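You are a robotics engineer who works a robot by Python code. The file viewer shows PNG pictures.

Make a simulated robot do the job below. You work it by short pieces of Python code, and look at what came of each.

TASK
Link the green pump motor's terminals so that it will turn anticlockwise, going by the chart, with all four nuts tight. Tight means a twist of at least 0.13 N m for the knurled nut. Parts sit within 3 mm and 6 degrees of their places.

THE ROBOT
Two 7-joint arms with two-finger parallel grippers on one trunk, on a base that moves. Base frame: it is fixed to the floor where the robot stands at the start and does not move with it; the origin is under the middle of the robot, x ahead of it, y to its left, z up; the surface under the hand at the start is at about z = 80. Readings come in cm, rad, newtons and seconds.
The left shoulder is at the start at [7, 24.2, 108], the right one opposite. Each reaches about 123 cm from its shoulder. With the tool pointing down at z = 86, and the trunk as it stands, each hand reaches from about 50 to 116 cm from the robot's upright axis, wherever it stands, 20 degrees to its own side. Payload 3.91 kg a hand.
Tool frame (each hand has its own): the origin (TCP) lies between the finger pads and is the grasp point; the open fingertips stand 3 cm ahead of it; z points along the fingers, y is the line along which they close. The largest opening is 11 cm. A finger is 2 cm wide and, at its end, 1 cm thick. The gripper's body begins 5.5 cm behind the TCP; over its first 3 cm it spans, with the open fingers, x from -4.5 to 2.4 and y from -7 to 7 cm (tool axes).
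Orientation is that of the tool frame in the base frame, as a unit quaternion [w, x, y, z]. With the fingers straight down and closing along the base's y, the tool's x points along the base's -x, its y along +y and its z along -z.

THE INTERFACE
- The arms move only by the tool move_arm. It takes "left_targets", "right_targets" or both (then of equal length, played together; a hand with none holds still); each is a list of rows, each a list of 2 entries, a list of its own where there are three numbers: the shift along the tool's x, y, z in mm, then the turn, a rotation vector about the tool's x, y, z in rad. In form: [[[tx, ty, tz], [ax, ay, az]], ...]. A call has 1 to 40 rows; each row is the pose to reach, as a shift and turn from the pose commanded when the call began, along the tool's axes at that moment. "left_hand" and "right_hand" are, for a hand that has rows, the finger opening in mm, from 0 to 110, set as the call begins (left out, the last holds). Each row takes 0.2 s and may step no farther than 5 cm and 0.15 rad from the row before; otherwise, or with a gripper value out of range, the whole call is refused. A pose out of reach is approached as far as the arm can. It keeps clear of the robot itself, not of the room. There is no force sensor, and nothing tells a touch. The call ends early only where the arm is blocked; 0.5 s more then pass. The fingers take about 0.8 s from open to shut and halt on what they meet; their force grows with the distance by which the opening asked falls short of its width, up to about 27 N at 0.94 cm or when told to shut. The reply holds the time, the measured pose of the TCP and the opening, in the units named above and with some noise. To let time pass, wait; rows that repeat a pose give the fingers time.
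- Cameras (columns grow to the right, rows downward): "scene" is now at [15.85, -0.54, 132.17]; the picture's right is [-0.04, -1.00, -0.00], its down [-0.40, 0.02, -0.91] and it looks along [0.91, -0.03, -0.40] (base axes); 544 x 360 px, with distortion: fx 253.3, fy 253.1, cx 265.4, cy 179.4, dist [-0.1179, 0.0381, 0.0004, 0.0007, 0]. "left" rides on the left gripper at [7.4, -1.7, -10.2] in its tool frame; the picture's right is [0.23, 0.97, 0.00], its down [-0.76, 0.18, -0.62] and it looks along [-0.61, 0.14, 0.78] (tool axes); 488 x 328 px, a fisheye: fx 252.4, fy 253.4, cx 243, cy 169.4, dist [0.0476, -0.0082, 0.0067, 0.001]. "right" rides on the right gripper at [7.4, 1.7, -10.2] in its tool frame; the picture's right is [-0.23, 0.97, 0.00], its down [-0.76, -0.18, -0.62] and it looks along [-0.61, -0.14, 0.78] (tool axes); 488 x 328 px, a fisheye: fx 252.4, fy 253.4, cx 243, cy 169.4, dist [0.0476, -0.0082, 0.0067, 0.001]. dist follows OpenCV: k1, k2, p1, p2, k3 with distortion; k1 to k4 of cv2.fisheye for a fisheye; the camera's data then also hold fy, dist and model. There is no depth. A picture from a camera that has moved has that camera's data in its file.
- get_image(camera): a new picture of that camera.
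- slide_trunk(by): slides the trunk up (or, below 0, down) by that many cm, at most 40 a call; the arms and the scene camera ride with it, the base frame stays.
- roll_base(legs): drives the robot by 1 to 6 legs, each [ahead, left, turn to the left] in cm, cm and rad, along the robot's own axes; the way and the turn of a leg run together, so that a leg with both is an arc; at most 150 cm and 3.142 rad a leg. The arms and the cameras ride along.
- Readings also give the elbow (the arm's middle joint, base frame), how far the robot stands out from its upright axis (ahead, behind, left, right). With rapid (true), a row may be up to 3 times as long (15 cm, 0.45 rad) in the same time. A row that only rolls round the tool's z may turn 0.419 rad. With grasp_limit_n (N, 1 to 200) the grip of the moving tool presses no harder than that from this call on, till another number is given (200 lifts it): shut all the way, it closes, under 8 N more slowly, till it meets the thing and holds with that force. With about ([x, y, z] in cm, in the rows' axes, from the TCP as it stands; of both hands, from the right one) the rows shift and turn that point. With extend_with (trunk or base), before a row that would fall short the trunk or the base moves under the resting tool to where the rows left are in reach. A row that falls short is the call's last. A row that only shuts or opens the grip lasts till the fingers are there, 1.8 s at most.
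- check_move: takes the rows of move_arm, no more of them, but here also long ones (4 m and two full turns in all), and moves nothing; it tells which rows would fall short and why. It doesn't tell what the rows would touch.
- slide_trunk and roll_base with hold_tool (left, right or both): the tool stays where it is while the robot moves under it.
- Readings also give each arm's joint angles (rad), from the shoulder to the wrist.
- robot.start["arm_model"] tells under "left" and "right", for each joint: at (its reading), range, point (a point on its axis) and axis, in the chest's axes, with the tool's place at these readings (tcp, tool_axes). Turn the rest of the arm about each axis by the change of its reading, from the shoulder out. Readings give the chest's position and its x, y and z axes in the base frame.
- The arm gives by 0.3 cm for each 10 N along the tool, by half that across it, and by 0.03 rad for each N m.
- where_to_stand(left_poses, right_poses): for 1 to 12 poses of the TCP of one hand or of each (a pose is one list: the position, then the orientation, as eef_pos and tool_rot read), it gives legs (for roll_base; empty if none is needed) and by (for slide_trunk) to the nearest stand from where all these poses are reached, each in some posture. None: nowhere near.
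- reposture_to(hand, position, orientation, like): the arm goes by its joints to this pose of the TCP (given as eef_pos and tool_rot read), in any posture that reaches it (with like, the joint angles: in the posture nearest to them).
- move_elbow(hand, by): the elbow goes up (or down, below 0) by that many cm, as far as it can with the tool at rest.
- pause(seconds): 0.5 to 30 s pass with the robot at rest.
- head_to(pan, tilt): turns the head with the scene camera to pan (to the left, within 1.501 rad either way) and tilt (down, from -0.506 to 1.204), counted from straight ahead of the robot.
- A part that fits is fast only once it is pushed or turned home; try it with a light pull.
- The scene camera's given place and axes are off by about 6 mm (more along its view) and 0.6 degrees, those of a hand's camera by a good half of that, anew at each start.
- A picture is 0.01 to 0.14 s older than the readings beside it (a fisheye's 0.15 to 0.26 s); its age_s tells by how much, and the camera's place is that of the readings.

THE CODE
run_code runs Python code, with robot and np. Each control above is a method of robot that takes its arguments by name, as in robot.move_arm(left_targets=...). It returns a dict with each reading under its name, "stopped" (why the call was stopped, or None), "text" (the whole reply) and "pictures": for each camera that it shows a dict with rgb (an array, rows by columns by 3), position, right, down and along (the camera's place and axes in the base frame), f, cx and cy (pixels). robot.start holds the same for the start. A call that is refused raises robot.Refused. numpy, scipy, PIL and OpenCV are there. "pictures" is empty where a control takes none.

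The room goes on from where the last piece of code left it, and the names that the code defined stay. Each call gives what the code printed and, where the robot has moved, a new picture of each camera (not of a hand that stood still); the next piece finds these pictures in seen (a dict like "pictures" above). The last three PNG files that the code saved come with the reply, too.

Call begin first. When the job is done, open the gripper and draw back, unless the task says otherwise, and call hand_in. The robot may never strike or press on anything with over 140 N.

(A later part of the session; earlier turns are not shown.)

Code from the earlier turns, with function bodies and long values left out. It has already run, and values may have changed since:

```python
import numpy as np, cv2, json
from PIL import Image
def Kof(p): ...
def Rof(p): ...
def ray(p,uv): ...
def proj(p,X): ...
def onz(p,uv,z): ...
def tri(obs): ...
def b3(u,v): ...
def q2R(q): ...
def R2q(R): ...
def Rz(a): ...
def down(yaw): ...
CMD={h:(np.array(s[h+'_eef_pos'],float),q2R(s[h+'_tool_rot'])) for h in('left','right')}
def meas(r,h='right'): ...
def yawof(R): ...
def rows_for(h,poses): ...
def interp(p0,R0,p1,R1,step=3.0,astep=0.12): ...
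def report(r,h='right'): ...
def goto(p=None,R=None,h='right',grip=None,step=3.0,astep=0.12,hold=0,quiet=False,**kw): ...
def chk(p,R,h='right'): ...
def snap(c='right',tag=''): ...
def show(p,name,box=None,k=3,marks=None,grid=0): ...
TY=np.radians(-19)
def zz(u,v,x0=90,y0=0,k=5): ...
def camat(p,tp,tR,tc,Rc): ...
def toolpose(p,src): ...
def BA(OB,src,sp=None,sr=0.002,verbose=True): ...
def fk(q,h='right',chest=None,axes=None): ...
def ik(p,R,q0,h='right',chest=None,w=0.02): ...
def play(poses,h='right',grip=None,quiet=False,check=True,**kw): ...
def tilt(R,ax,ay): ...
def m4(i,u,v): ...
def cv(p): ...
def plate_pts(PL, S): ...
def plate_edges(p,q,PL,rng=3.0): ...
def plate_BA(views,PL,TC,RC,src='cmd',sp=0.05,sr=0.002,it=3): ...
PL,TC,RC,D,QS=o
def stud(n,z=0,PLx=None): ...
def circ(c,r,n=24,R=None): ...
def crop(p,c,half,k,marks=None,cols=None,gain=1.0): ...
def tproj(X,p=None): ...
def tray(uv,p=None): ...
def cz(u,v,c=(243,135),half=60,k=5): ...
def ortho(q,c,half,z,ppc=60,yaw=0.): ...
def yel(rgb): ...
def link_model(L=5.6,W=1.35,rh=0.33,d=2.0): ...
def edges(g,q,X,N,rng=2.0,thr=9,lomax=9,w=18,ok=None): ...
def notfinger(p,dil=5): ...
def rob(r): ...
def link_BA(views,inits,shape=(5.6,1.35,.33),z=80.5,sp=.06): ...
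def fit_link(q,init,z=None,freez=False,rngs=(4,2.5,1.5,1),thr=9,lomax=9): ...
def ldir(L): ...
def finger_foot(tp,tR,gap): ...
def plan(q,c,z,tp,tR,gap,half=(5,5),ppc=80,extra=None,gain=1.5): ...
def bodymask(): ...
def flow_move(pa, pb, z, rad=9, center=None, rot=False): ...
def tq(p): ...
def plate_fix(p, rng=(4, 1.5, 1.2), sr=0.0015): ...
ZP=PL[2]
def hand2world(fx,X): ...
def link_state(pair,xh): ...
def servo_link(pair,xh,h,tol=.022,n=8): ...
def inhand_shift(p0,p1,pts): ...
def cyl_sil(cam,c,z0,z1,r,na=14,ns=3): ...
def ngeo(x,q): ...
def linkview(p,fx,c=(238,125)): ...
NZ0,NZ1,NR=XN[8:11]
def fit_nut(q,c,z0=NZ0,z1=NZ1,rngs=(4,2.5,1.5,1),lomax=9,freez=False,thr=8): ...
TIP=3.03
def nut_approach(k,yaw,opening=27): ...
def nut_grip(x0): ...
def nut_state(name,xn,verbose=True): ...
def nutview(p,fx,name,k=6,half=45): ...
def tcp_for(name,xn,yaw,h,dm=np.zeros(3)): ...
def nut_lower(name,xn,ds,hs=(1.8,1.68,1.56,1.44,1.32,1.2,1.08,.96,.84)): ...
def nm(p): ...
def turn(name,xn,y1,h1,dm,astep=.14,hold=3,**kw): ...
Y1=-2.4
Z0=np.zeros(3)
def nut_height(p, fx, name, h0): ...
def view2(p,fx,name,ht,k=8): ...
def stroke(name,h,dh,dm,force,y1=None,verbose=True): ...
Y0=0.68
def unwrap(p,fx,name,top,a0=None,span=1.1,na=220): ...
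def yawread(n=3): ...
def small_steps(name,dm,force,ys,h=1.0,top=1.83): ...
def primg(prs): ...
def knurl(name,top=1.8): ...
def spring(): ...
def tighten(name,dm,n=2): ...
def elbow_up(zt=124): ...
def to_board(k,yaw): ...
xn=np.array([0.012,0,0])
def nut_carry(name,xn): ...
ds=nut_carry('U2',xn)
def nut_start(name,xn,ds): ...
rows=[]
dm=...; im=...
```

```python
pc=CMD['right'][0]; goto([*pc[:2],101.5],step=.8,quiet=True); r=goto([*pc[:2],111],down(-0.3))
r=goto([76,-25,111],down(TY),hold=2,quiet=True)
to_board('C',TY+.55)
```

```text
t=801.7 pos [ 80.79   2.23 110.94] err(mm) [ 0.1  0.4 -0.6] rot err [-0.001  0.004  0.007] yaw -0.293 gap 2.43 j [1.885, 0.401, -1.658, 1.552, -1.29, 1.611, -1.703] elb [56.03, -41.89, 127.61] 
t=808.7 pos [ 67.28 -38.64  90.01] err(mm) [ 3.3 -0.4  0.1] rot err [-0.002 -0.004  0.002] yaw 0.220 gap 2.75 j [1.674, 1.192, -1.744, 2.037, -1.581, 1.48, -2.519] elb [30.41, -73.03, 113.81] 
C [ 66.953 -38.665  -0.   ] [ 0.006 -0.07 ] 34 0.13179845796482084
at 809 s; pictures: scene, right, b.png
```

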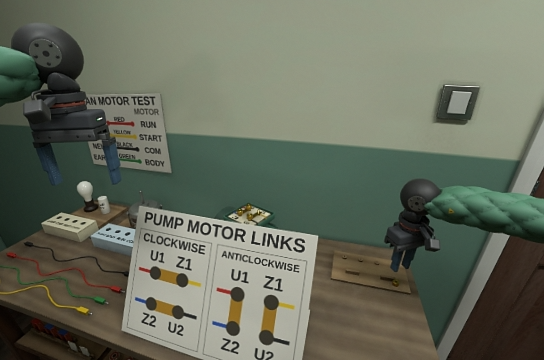

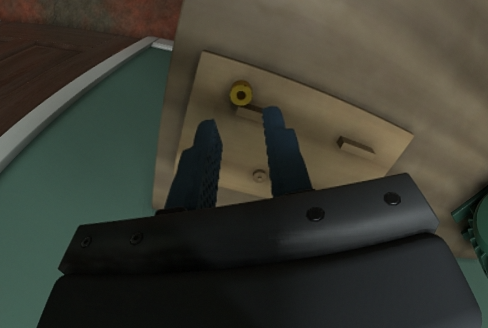

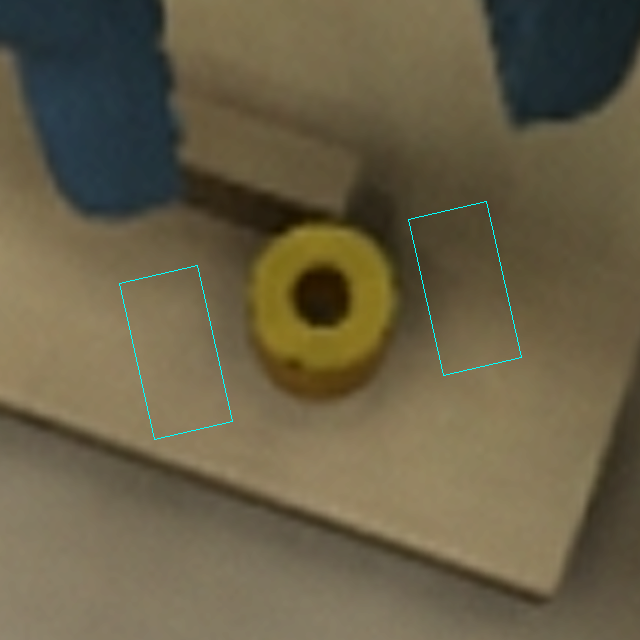

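```python
x0=nut_approach('C',TY+.55)
assert np.abs(x0[:2]).max()<.2
xn=nut_grip(x0)
```

```text
z 88.0 nut [ 67.054 -38.7  ] in tool mm [-0.908 -0.56 ] 38 0.2
z 86.2 nut [ 66.955 -38.624] in tool mm [0.805 0.956] 41 0.11
z 85.2 nut [ 66.878 -38.702] in tool mm [ 1.324 -0.115] 36 0.21
z 84.3 in tool mm [-0.294 -0.344] 41
84.0 step [ 0.477 -0.291 -2.093] 24 tcp [67.2, -38.8, 84.08]
83.8 step [-0.145  0.078 -2.551] 25 tcp [67.07, -38.75, 83.84]
83.65 step [-0.046  0.092 -0.261] 17 tcp [67.07, -38.76, 83.79]
touch
nut in hand frame [-0.073 -0.042 -0.   ] 41 0.13727090535653494
t=817.6 pos [ 67.07 -38.79  83.79] err(mm) [ 1.1 -0.9  1.4] rot err [-0.     0.002  0.002] yaw 0.220 gap 1.63 j [1.588, 1.183, -1.765, 2.019, -1.646, 1.403, -2.522] elb [30.95, -72.95, 111.34] 
t=819.7 pos [ 67.15 -38.82  87.05] err(mm) [ 1.9 -1.2  0.5] rot err [-0.     0.002  0.   ] yaw 0.218 gap 1.63 j [1.618, 1.192, -1.733, 2.028, -1.611, 1.452, -2.524] elb [30.34, -73.0, 112.56] 
closed [-0.071 -0.008  0.   ] lifted [-0.064  0.004  0.   ] 30 0.1888805393047591
at 820 s; pictures: scene, right, a.png, b.png
```

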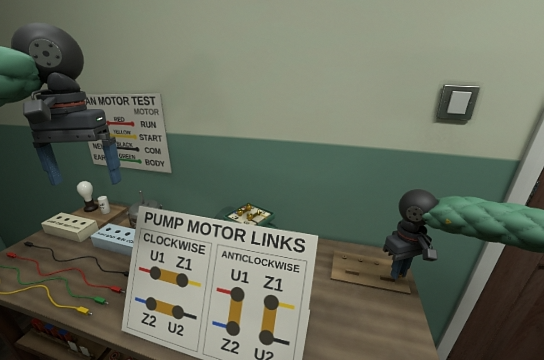

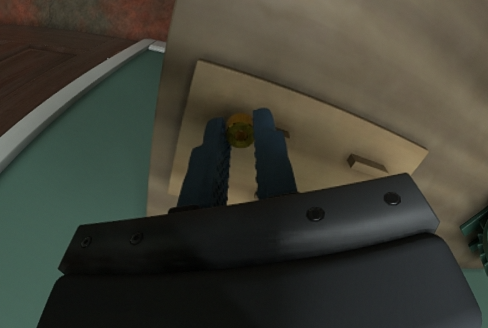

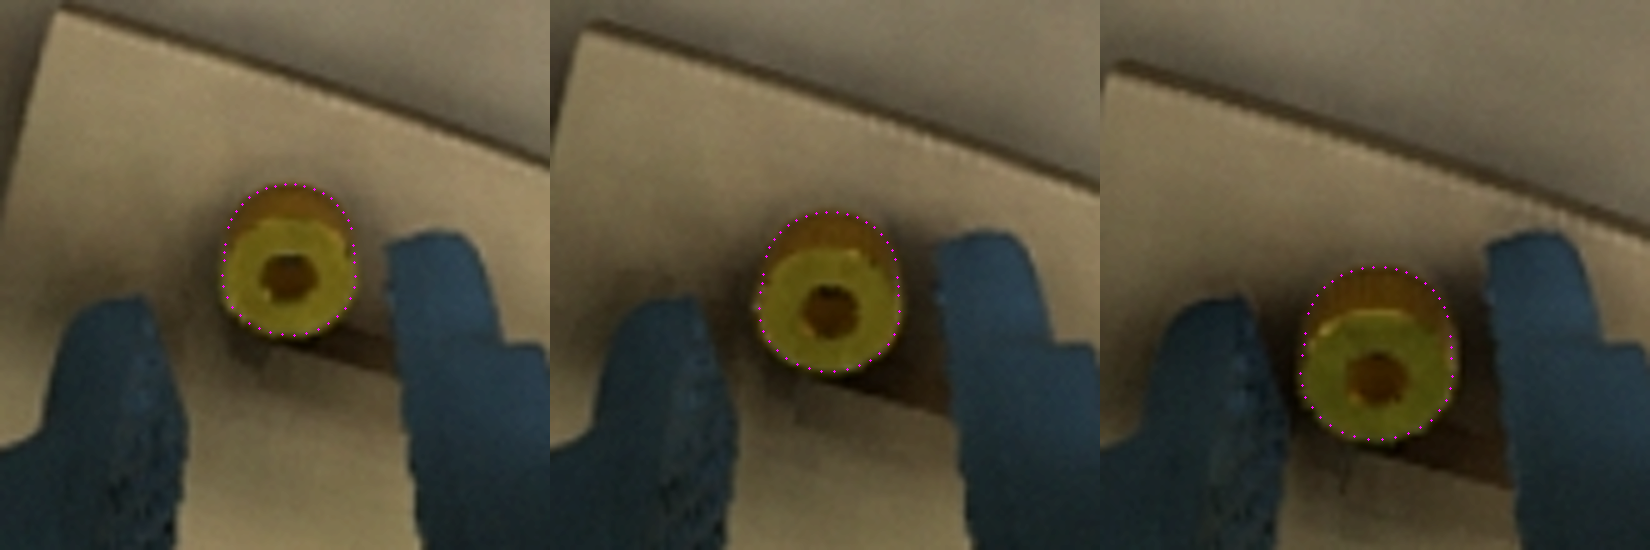

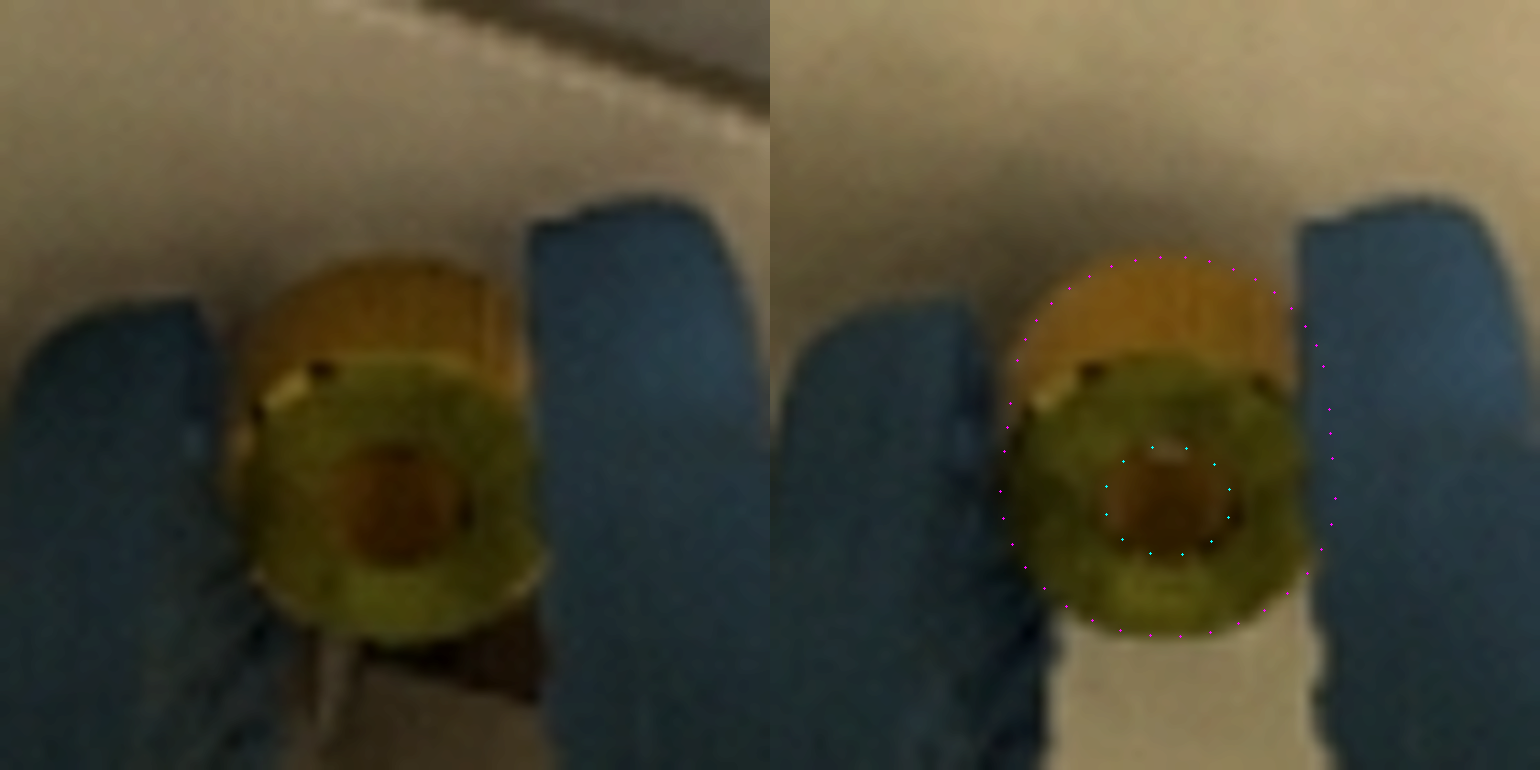

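```python
xn=np.array([-0.07,0,0]); ds=nut_carry('Z1',xn)
```

```text
t=827.7 pos [ 83.92  -0.23 111.04] err(mm) [-0.1  1.   0.4] rot err [ 0.001  0.003 -0.001] yaw 0.679 gap 1.63 j [1.827, 0.417, -1.592, 1.492, -1.349, 1.665, -2.74] elb [56.19, -42.81, 125.29] 
t=829.9 pos [ 84.    -0.29 101.1 ] err(mm) [ 0.7  0.4 -0.6] rot err [-0.001  0.002 -0.001] yaw 0.679 gap 1.63 j [1.735, 0.431, -1.642, 1.538, -1.426, 1.567, -2.721] elb [57.22, -43.53, 120.3] 
cmd z 101.16 yaw 0.68 | nut-stud mm [0.24 0.57] tip above plate mm 31.82 d [ 0.28  0.57 -0.18] [-0.   1.3 -1.2] n 89 sd [0.09 0.07 0.07] gap 1.63
in hand [-0.061 -0.006  0.   ] 11
cmd z 100.48 yaw 0.68 | nut-stud mm [-0.41  0.02] tip above plate mm 24.73 d [-0.09  0.6  -0.45] [-0.4  1.2 -1.6] n 87 sd [0.08 0.06 0.07] gap 1.63
cmd z 100.14 yaw 0.68 | nut-stud mm [0.71 0.16] tip above plate mm 21.34 d [ 0.84  0.74 -0.48] [ 0.2  1.1 -1. ] n 75 sd [0.08 0.07 0.07] gap 1.63
cmd z 99.96 yaw 0.68 | nut-stud mm [0.33 0.22] tip above plate mm 19.00 d [ 0.75  0.89 -0.96] [-0.3  1.2 -1.7] n 82 sd [0.07 0.06 0.07] gap 1.63
at 833 s; pictures: scene, right, a.png
```

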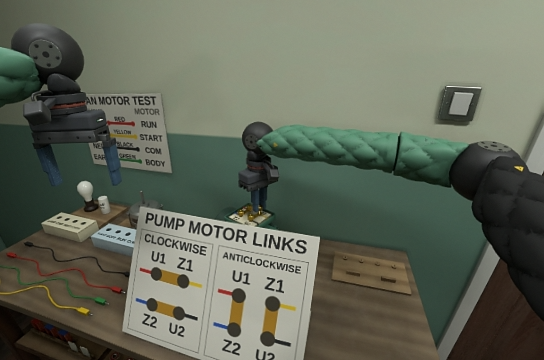

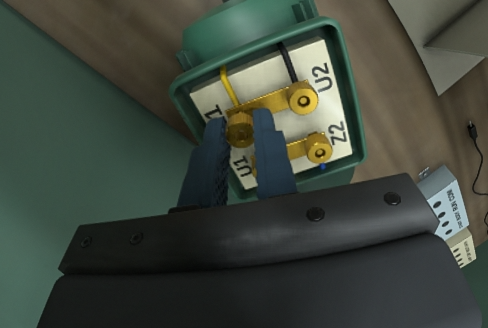

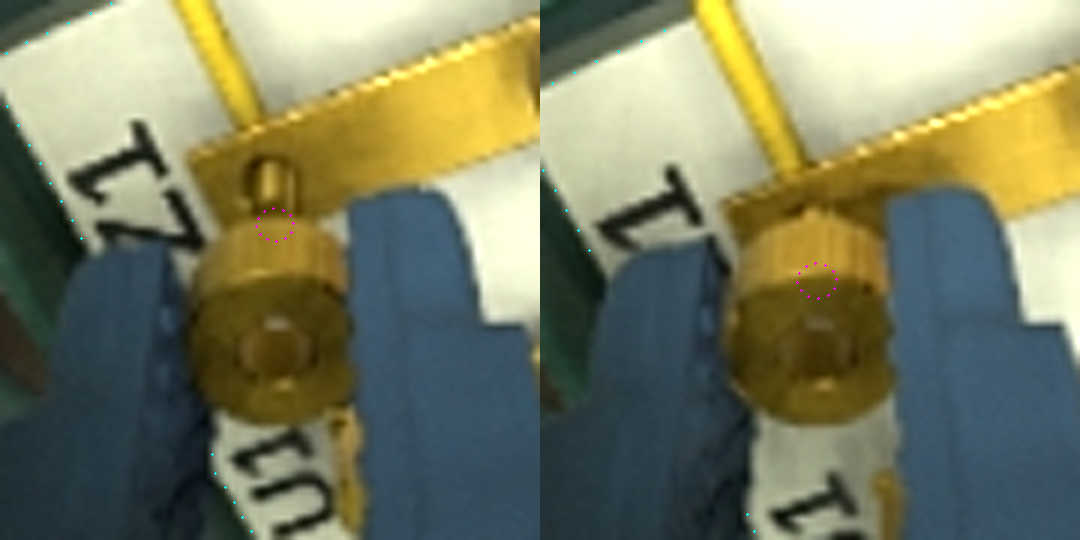

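```python
dm=nut_start('Z1',xn,ds); print(dm); dm[2]=0
for i in range(2):
    dm,im=stroke('Z1',1.02,.07,dm,14)
Image.fromarray(im).save('c.png')
```

```text
cmd z 99.82 yaw 0.68 | nut-stud mm [0.44 0.21] tip above plate mm 17.34 d [ 0.97  0.95 -1.29] [ 0.1  1.1 -1.5] n 77 sd [0.07 0.06 0.07] gap 1.63
cmd z 99.70 yaw 0.68 | nut-stud mm [-0.47  0.27] tip above plate mm 16.75 d [ 0.29  1.11 -0.68] [ 0.2  0.9 -1.3] n 87 sd [0.07 0.05 0.08] gap 1.63
cmd z 99.58 yaw 0.68 | nut-stud mm [-0.03 -0.5 ] tip above plate mm 14.88 d [ 0.5   0.48 -1.35] [-0.1  0.6 -1.5] n 74 sd [0.07 0.06 0.07] gap 1.63
cmd z 99.46 yaw 0.68 | nut-stud mm [-0.51 -0.22] tip above plate mm 15.20 d [0.01 0.75 0.17] [ 0.3  0.3 -1.1] n 82 sd [0.07 0.05 0.07] gap 1.63
cmd z 99.34 yaw 0.68 | nut-stud mm [-0.34 -0.36] tip above plate mm 14.19 d [0.18 0.57 0.36] [ 1.4  0.1 -1.2] n 74 sd [0.07 0.06 0.07] gap 1.63
cmd z 99.22 yaw 0.68 | nut-stud mm [-0.16 -0.52] tip above plate mm 13.30 d [0.39 0.41 0.67] [ 1.5  0.9 -1.3] n 83 sd [0.06 0.05 0.06] gap 1.63
cmd z 99.10 yaw 0.68 | nut-stud mm [-0.31 -0.14] tip above plate mm 11.48 d [0.2  0.81 0.05] [ 0.8 -0.2 -0.9] n 71 sd [0.07 0.06 0.07] gap 1.63
cmd z 98.98 yaw 0.68 | nut-stud mm [-0.29 -0.15] tip above plate mm 11.49 d [0.21 0.78 1.26] [ 1.5 -0.6 -1.3] n 73 sd [0.07 0.06 0.07] gap 1.63
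resting
cmd z 99.02 yaw -0.10 | nut-stud mm [-0.34  0.21] tip above plate mm 11.47 d [0.14 1.18 0.85] [ 0.5 -1.1  4.8] n 80 sd [0.06 0.06 0.1 ] gap 1.63
cmd z 99.02 yaw -0.85 | nut-stud mm [-0.32  0.46] tip above plate mm 11.23 d [0.15 1.43 0.63] [ 0.3 -1.7  7. ] n 70 sd [0.06 0.06 0.05] gap 1.63
cmd z 99.00 yaw -1.60 | nut-stud mm [0.1  0.64] tip above plate mm 11.03 d [0.54 1.51 0.66] [ 3.4 -2.3  5.5] n 74 sd [0.07 0.06 0.05] gap 1.63
cmd z 98.98 yaw -2.40 | nut-stud mm [0.57 0.51] tip above plate mm 11.03 d [1.04 1.48 0.87] [ 0.3 -1.6  8.4] n 88 sd [0.07 0.06 0.1 ] gap 1.63
[ 0.051  0.098 -0.063]
top before: 21.3(0.48) 21.4(0.35) yaw open 4.0 | off [-0.6 -1.2] | gap 1.66 1.66 tip 10.61->9.89 xy [0.1 0.1] [0.2 0.2] yawerr 4.6->1.8 j7 0.346 t 862.9
top before: 21.4(0.48) 21.4(0.30) yaw open -0.8 | off [-0.  0.] | gap 1.67 1.67 tip 10.77->9.99 xy [0.1 0.1] [0.2 0.2] yawerr 4.6->-2.2 j7 0.344 t 876.8
at 877 s; pictures: scene, right, a.png, b.png, c.png
```

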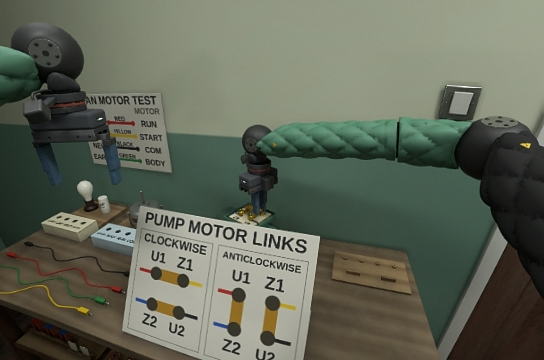

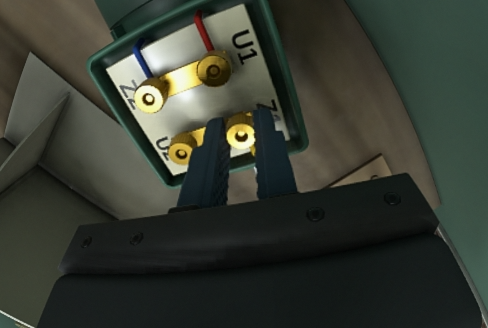

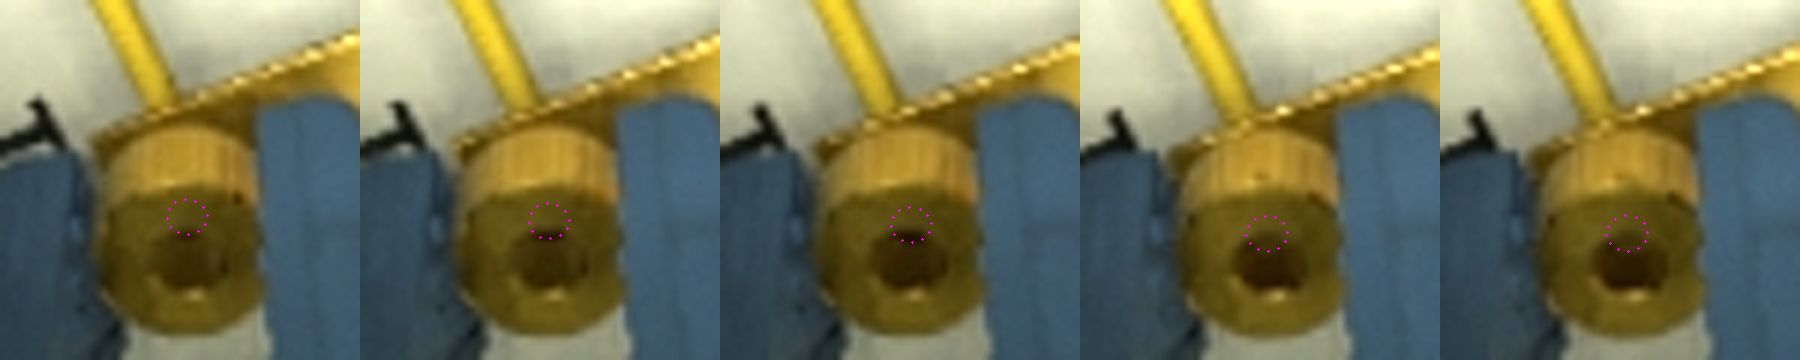

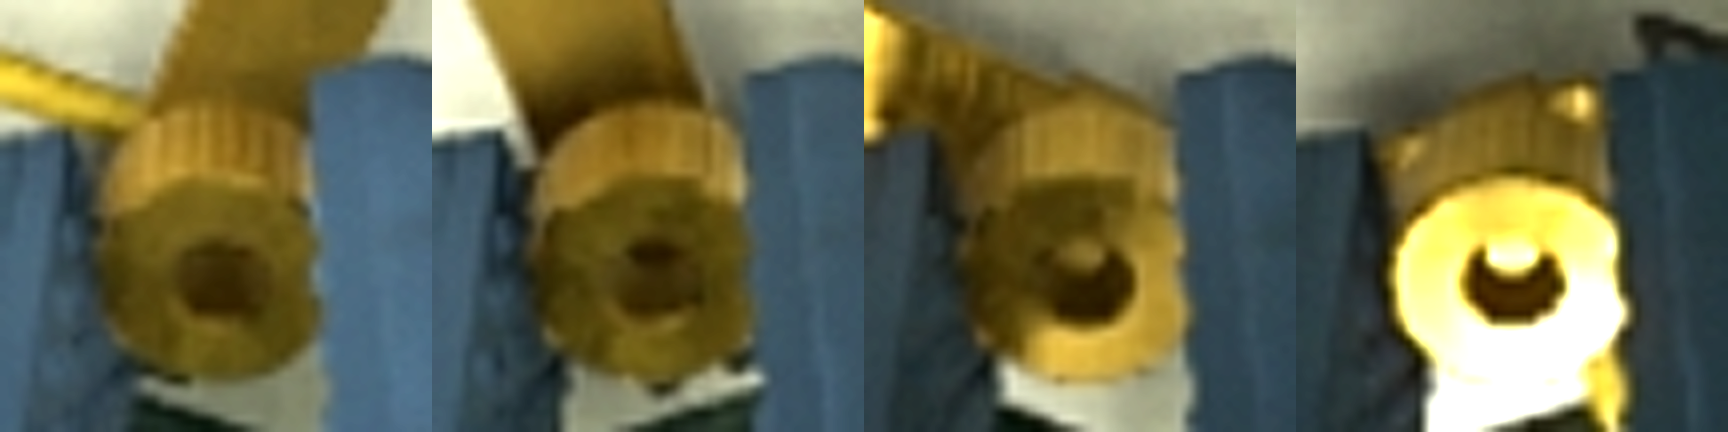

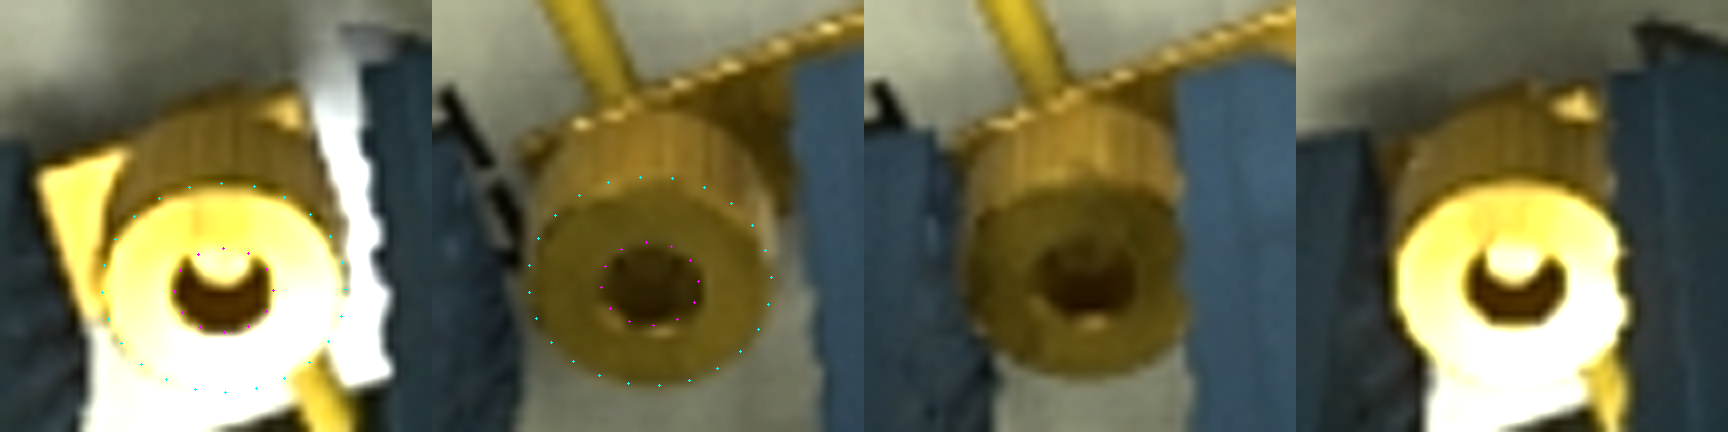

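```python
rows=[]
for i in range(2):
    dm,im=stroke('Z1',1.02,.07,dm,14); rows.append(im)
Image.fromarray(np.vstack(rows)).save('a.png')
```

```text
top before: 21.4(0.45) 20.9(0.30) yaw open -0.4 | off [-0.7 -0.2] | gap 1.66 1.65 tip 9.84->9.09 xy [0.2 0.2] [0.3 0.2] yawerr 4.2->-1.0 j7 0.344 t 890.9
top before: 20.2(0.44) 19.9(0.27) yaw open -0.8 | off [0.2 0.5] | gap 1.7 1.7 tip 9.75->9.22 xy [0.3 0.4] [-0.   0.1] yawerr 4.2->0.4 j7 0.34 t 904.1
at 904 s; pictures: scene, a.png
```

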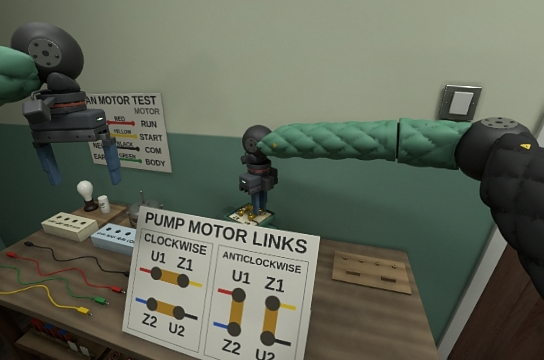

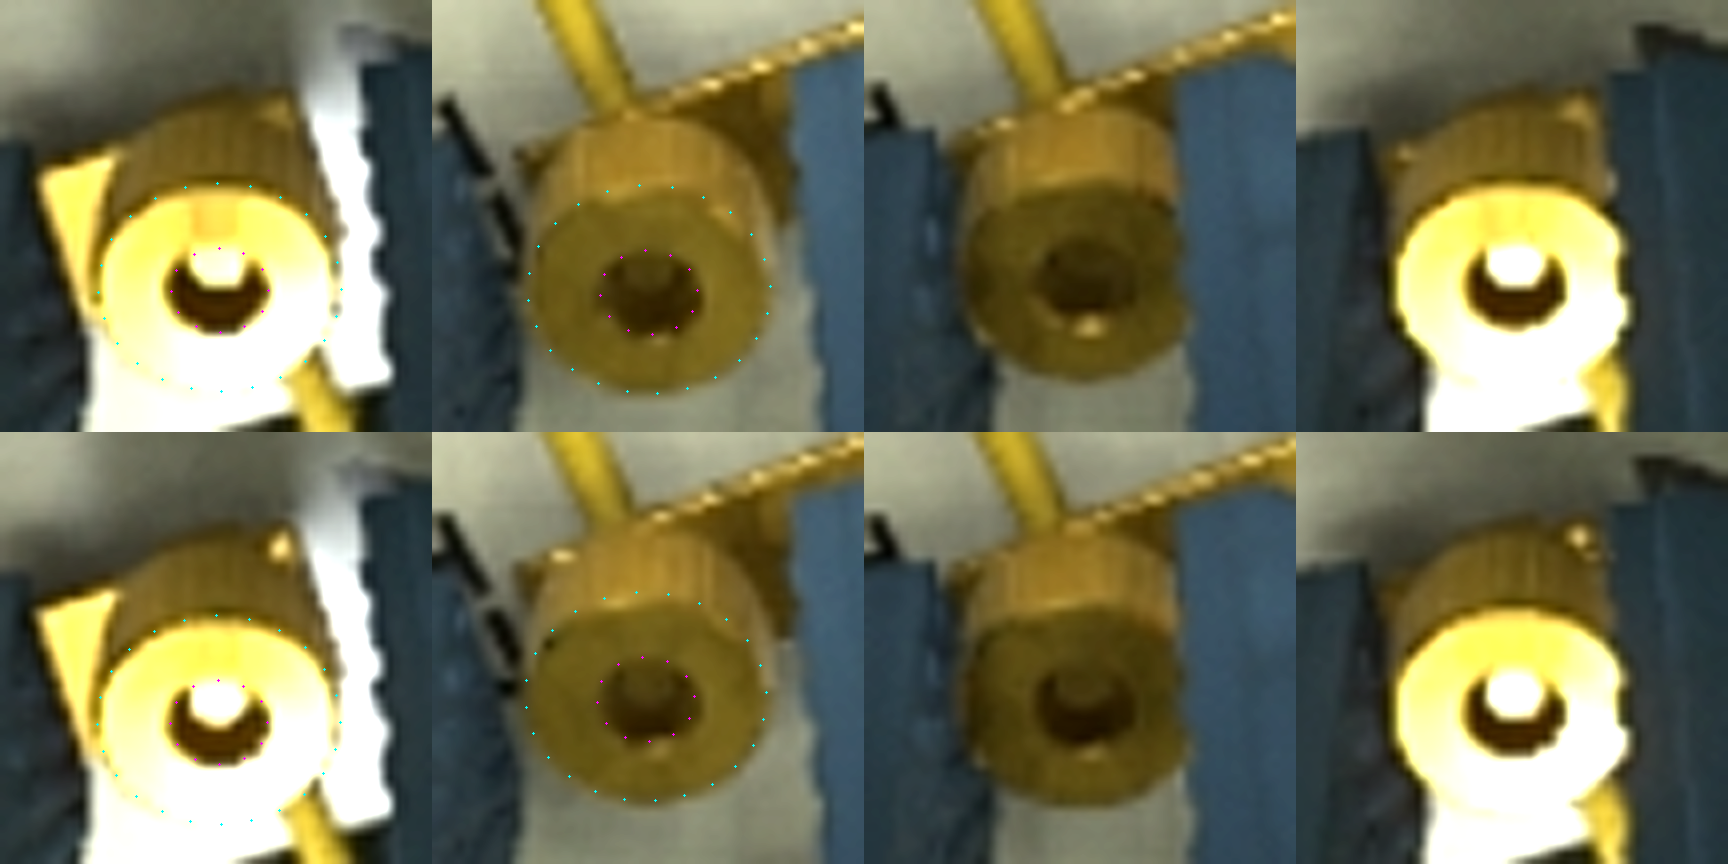

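```python
for i in range(4):
    dm,im=stroke('Z1',1.0,.05,dm,14)
Image.fromarray(im).save('a.png')
tighten('Z1',dm)
```

```text
top before: 19.2(0.44) 19.5(0.31) yaw open 1.0 | off [0.3 0.3] | gap 1.68 1.68 tip 9.60->9.11 xy [0.1 0.3] [0.5 0.4] yawerr 2.5->-3.1 j7 0.351 t 917.3
top before: 19.0(0.44) 19.0(0.31) yaw open 3.1 | off [-0.4 -0.7] | gap 1.65 1.65 tip 10.14->9.28 xy [0.3 0.4] [0.2 0.3] yawerr -0.7->-0.6 j7 0.34 t 931.2
top before: 18.5(0.46) 18.9(0.28) yaw open 0.7 | off [-0.   0.5] | gap 1.66 1.66 tip 9.93->9.41 xy [0.3 0.3] [0.2 0.3] yawerr -0.0->-3.6 j7 0.347 t 945.3
top before: 17.7(0.49) 18.4(0.30) yaw open 3.1 | off [0.1 0.3] | gap 1.68 1.63 tip 10.35->8.89 xy [0.3 0.4] [0.7 0.8] yawerr 3.3->3.2 j7 0.339 t 958.6
Z1 knurl before [0.082 0.014 1.79 ] spring-back mrad 8.3 = 0.28 Nm
Z1 knurl before [-0.084  0.011  1.83 ] spring-back mrad 0.6 = 0.02 Nm
knurl [0.081 0.009 1.81 ]
lag 9.0 spring-back mrad 11.2 = 0.37 Nm
at 1004 s; pictures: scene, right, a.png, b.png
```

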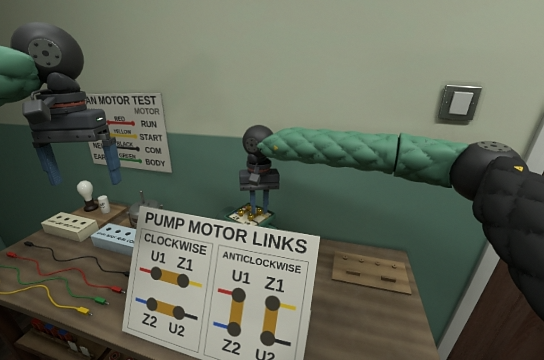

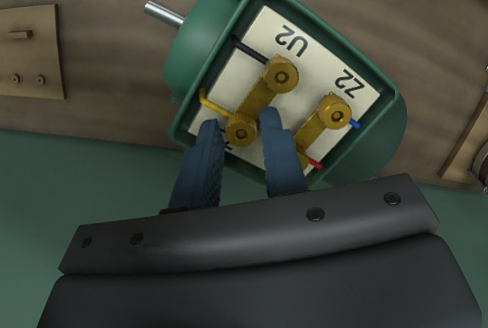

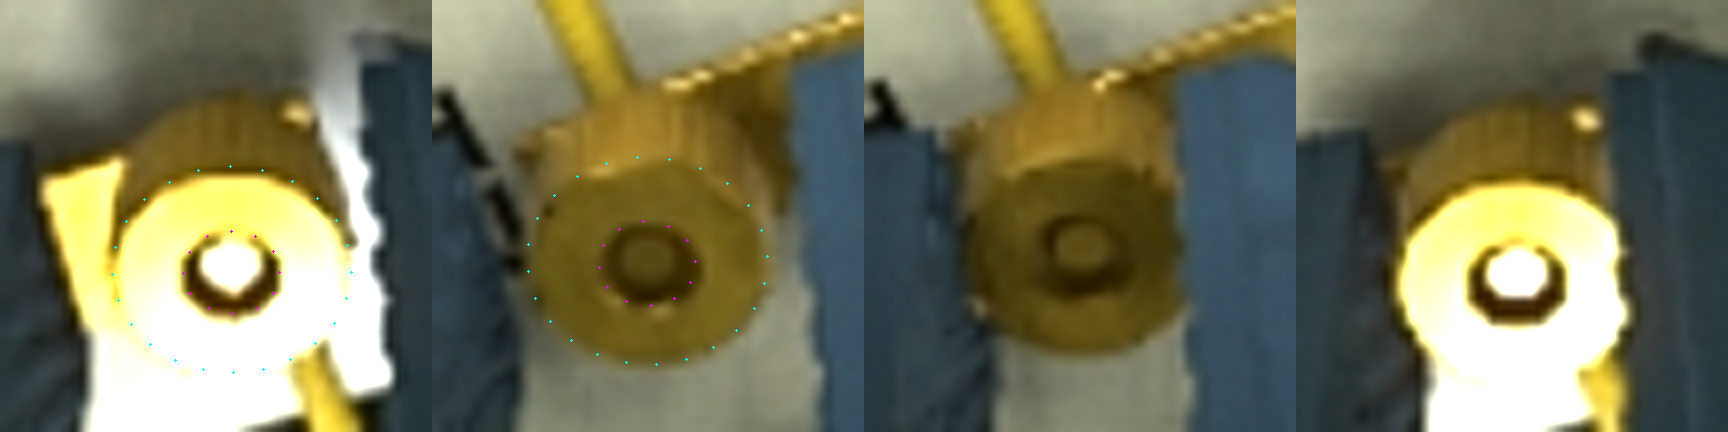

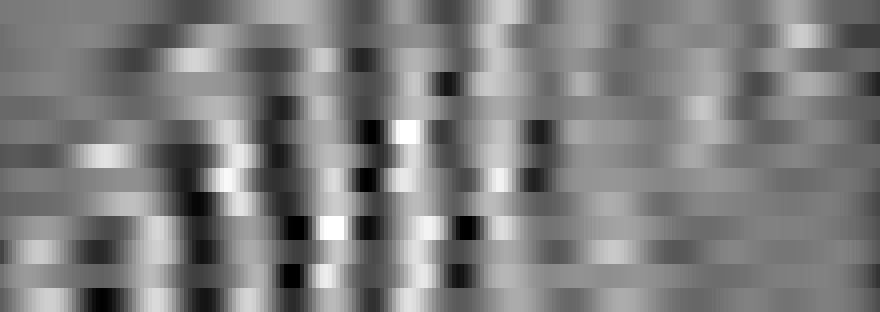

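```python
def recheck(name,dm):
    pc=CMD['right'][0]; goto([*pc[:2],ZP+TIP+3.0],grip=25,step=.8,quiet=True)
    goto(tcp_for(name,Z0,Y0,3.0,dm),down(Y0),hold=3,quiet=True); p,fx=nut_state(name,Z0,False); dm=np.r_[fx['d'][:2],0]
    goto(tcp_for(name,Z0,Y0,2.1,dm),hold=3,quiet=True); p,fx=nut_state(name,Z0,False); dm=np.r_[(dm[:2]+fx['d'][:2])/2,0]
    assert np.linalg.norm(fx['e'][:2])<.2
    goto(tcp_for(name,Z0,Y0,.95,dm),step=.4,hold=3,quiet=True)
    ys=Y0-np.arange(0,17)*.05
    pf,Lf=small_steps(name,dm,0,ys,h=.95); turn(name,Z0,Y0,.95,dm,hold=2)
    prs,L=small_steps(name,dm,200,ys,h=.95); goto(grip=24,hold=4,quiet=True)
    a,b=L[2:,1],Lf[2:,1]; d=a.mean()-b.mean(); se=np.sqrt(a.var()/len(a)+b.var()/len(b))
    print(name,'lag gripped %.1f free %.1f -> %.2f +- %.2f Nm'%(a.mean(),b.mean(),d/30,se/30))
    return np.vstack([primg(pf)[::2],np.zeros((6,880),np.uint8),primg(prs)[::2]])
o=[recheck(n,np.zeros(3)) for n in ('U2','Z2','U1','Z1')]
w=np.full((o[0].shape[0],10),255,np.uint8)
Image.fromarray(np.vstack([np.hstack([o[0],w,o[1]]),np.full((10,1770),255,np.uint8),np.hstack([o[2],w,o[3]])])).save('a.png')
```

```text
U2 lag gripped 11.5 free 6.1 -> 0.18 +- 0.03 Nm
Z2 lag gripped 15.0 free 8.5 -> 0.22 +- 0.03 Nm
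U1 lag gripped 17.5 free 12.0 -> 0.18 +- 0.03 Nm
Z1 lag gripped 20.2 free 14.2 -> 0.20 +- 0.02 Nm
at 1143 s; pictures: scene, right, a.png
```

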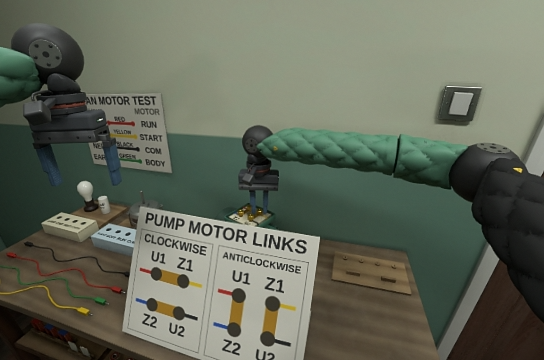

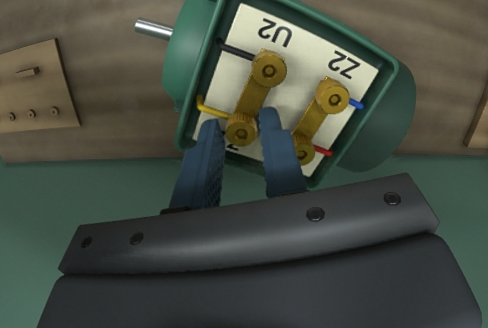

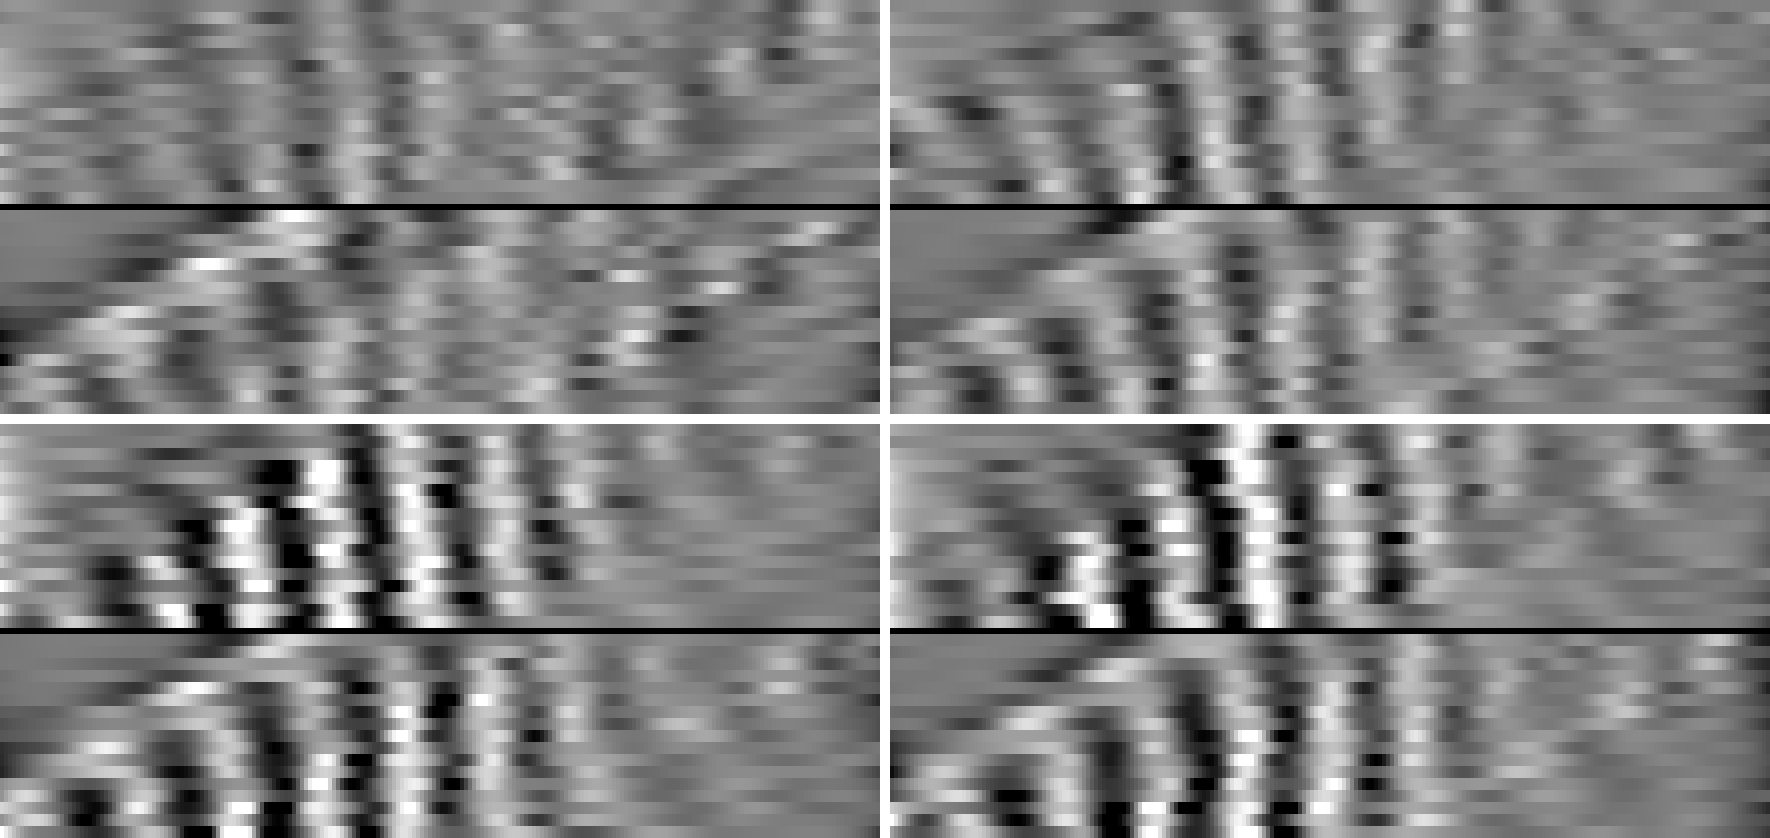

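```python
pc=CMD['right'][0]; goto([*pc[:2],102.5],step=.8,quiet=True)
W=[]
for pp,R in (([83.6,2.4,102.5],down(PL[3])),([83.6,2.4,102.5],down(PL[3]-1.57)),([86,5,103],tilt(down(PL[3]-1.57),0,-.0)),([86.5,-0.2,103],tilt(down(PL[3]),0,.0))):
    r=goto(pp,R,grip=110,hold=4); p=snap(tag='fin'); fx=plate_fix(p); W.append(fx['q'])
    print('vs cmd',fx['d'],' vs reading: pos',fx['p']-p['tp'],'yaw',round(yawof(fx['R'])-yawof(p['tR']),4))
for n in('U1','Z2','Z1','U2'):
    x=np.r_[stud(n)[:2],ZP+.68,ZP+1.76]
    geo=lambda x,q:cyl_sil(q['position'],x[:2],x[3]-1.05,x[3],NR,18)
    print(n,'top mm',[round(nut_height(q,{'q':q},n,0)[0]*10,1) for q in W])
Image.fromarray(np.vstack([np.hstack([crop(q,proj(q,PL[:3]+[0,0,.7]),72,6,gain=1.15) for q in W[i:i+2]]) for i in(0,2)])).save('a.png')
```

```text
t=1146.1 pos [ 83.6    2.31 102.54] err(mm) [ 0.  -0.9  0.4] rot err [-0.001  0.003  0.017] yaw -0.687 gap 10.99 j [1.775, 0.389, -1.665, 1.518, -1.388, 1.56, -1.335] elb [57.42, -41.09, 121.96] 
vs cmd [-0.045 -0.024 -0.013 -0.    -0.     0.018]  vs reading: pos [-0.045  0.066 -0.053] yaw 0.0003
t=1149.8 pos [ 83.63   2.38 102.47] err(mm) [ 0.3 -0.2 -0.3] rot err [0.001 0.003 0.016] yaw -2.259 gap 10.99 j [1.833, 0.379, -1.754, 1.515, -1.326, 1.497, 0.225] elb [57.17, -40.64, 124.74] 
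vs cmd [ 0.072  0.078 -0.029 -0.001  0.001  0.014]  vs reading: pos [0.042 0.098 0.001] yaw -0.0018
t=1151.1 pos [ 85.94   5.08 102.98] err(mm) [-0.6  0.8 -0.2] rot err [0.001 0.003 0.016] yaw -2.259 gap 10.99 j [1.826, 0.316, -1.745, 1.421, -1.321, 1.511, 0.197] elb [58.01, -37.65, 124.73] 
vs cmd [-0.094  0.087 -0.006 -0.002  0.002  0.014]  vs reading: pos [-0.034  0.007  0.014] yaw -0.0017
t=1154.8 pos [ 86.47  -0.24 102.97] err(mm) [-0.3 -0.4 -0.3] rot err [-0.001  0.003  0.015] yaw -0.690 gap 10.99 j [1.77, 0.4, -1.662, 1.456, -1.393, 1.576, -1.405] elb [57.4, -41.9, 121.55] 
vs cmd [-0.022  0.062 -0.002  0.     0.001  0.017]  vs reading: pos [0.008 0.102 0.028] yaw 0.0018
U1 top mm [np.float64(18.5), np.float64(18.4), np.float64(18.1), np.float64(18.3)]
Z2 top mm [np.float64(18.0), np.float64(18.3), np.float64(18.2), np.float64(19.3)]
Z1 top mm [np.float64(18.2), np.float64(18.5), np.float64(18.7), np.float64(18.0)]
U2 top mm [np.float64(18.1), np.float64(18.4), np.float64(18.3), np.float64(18.6)]
at 1155 s; pictures: scene, right, a.png
```

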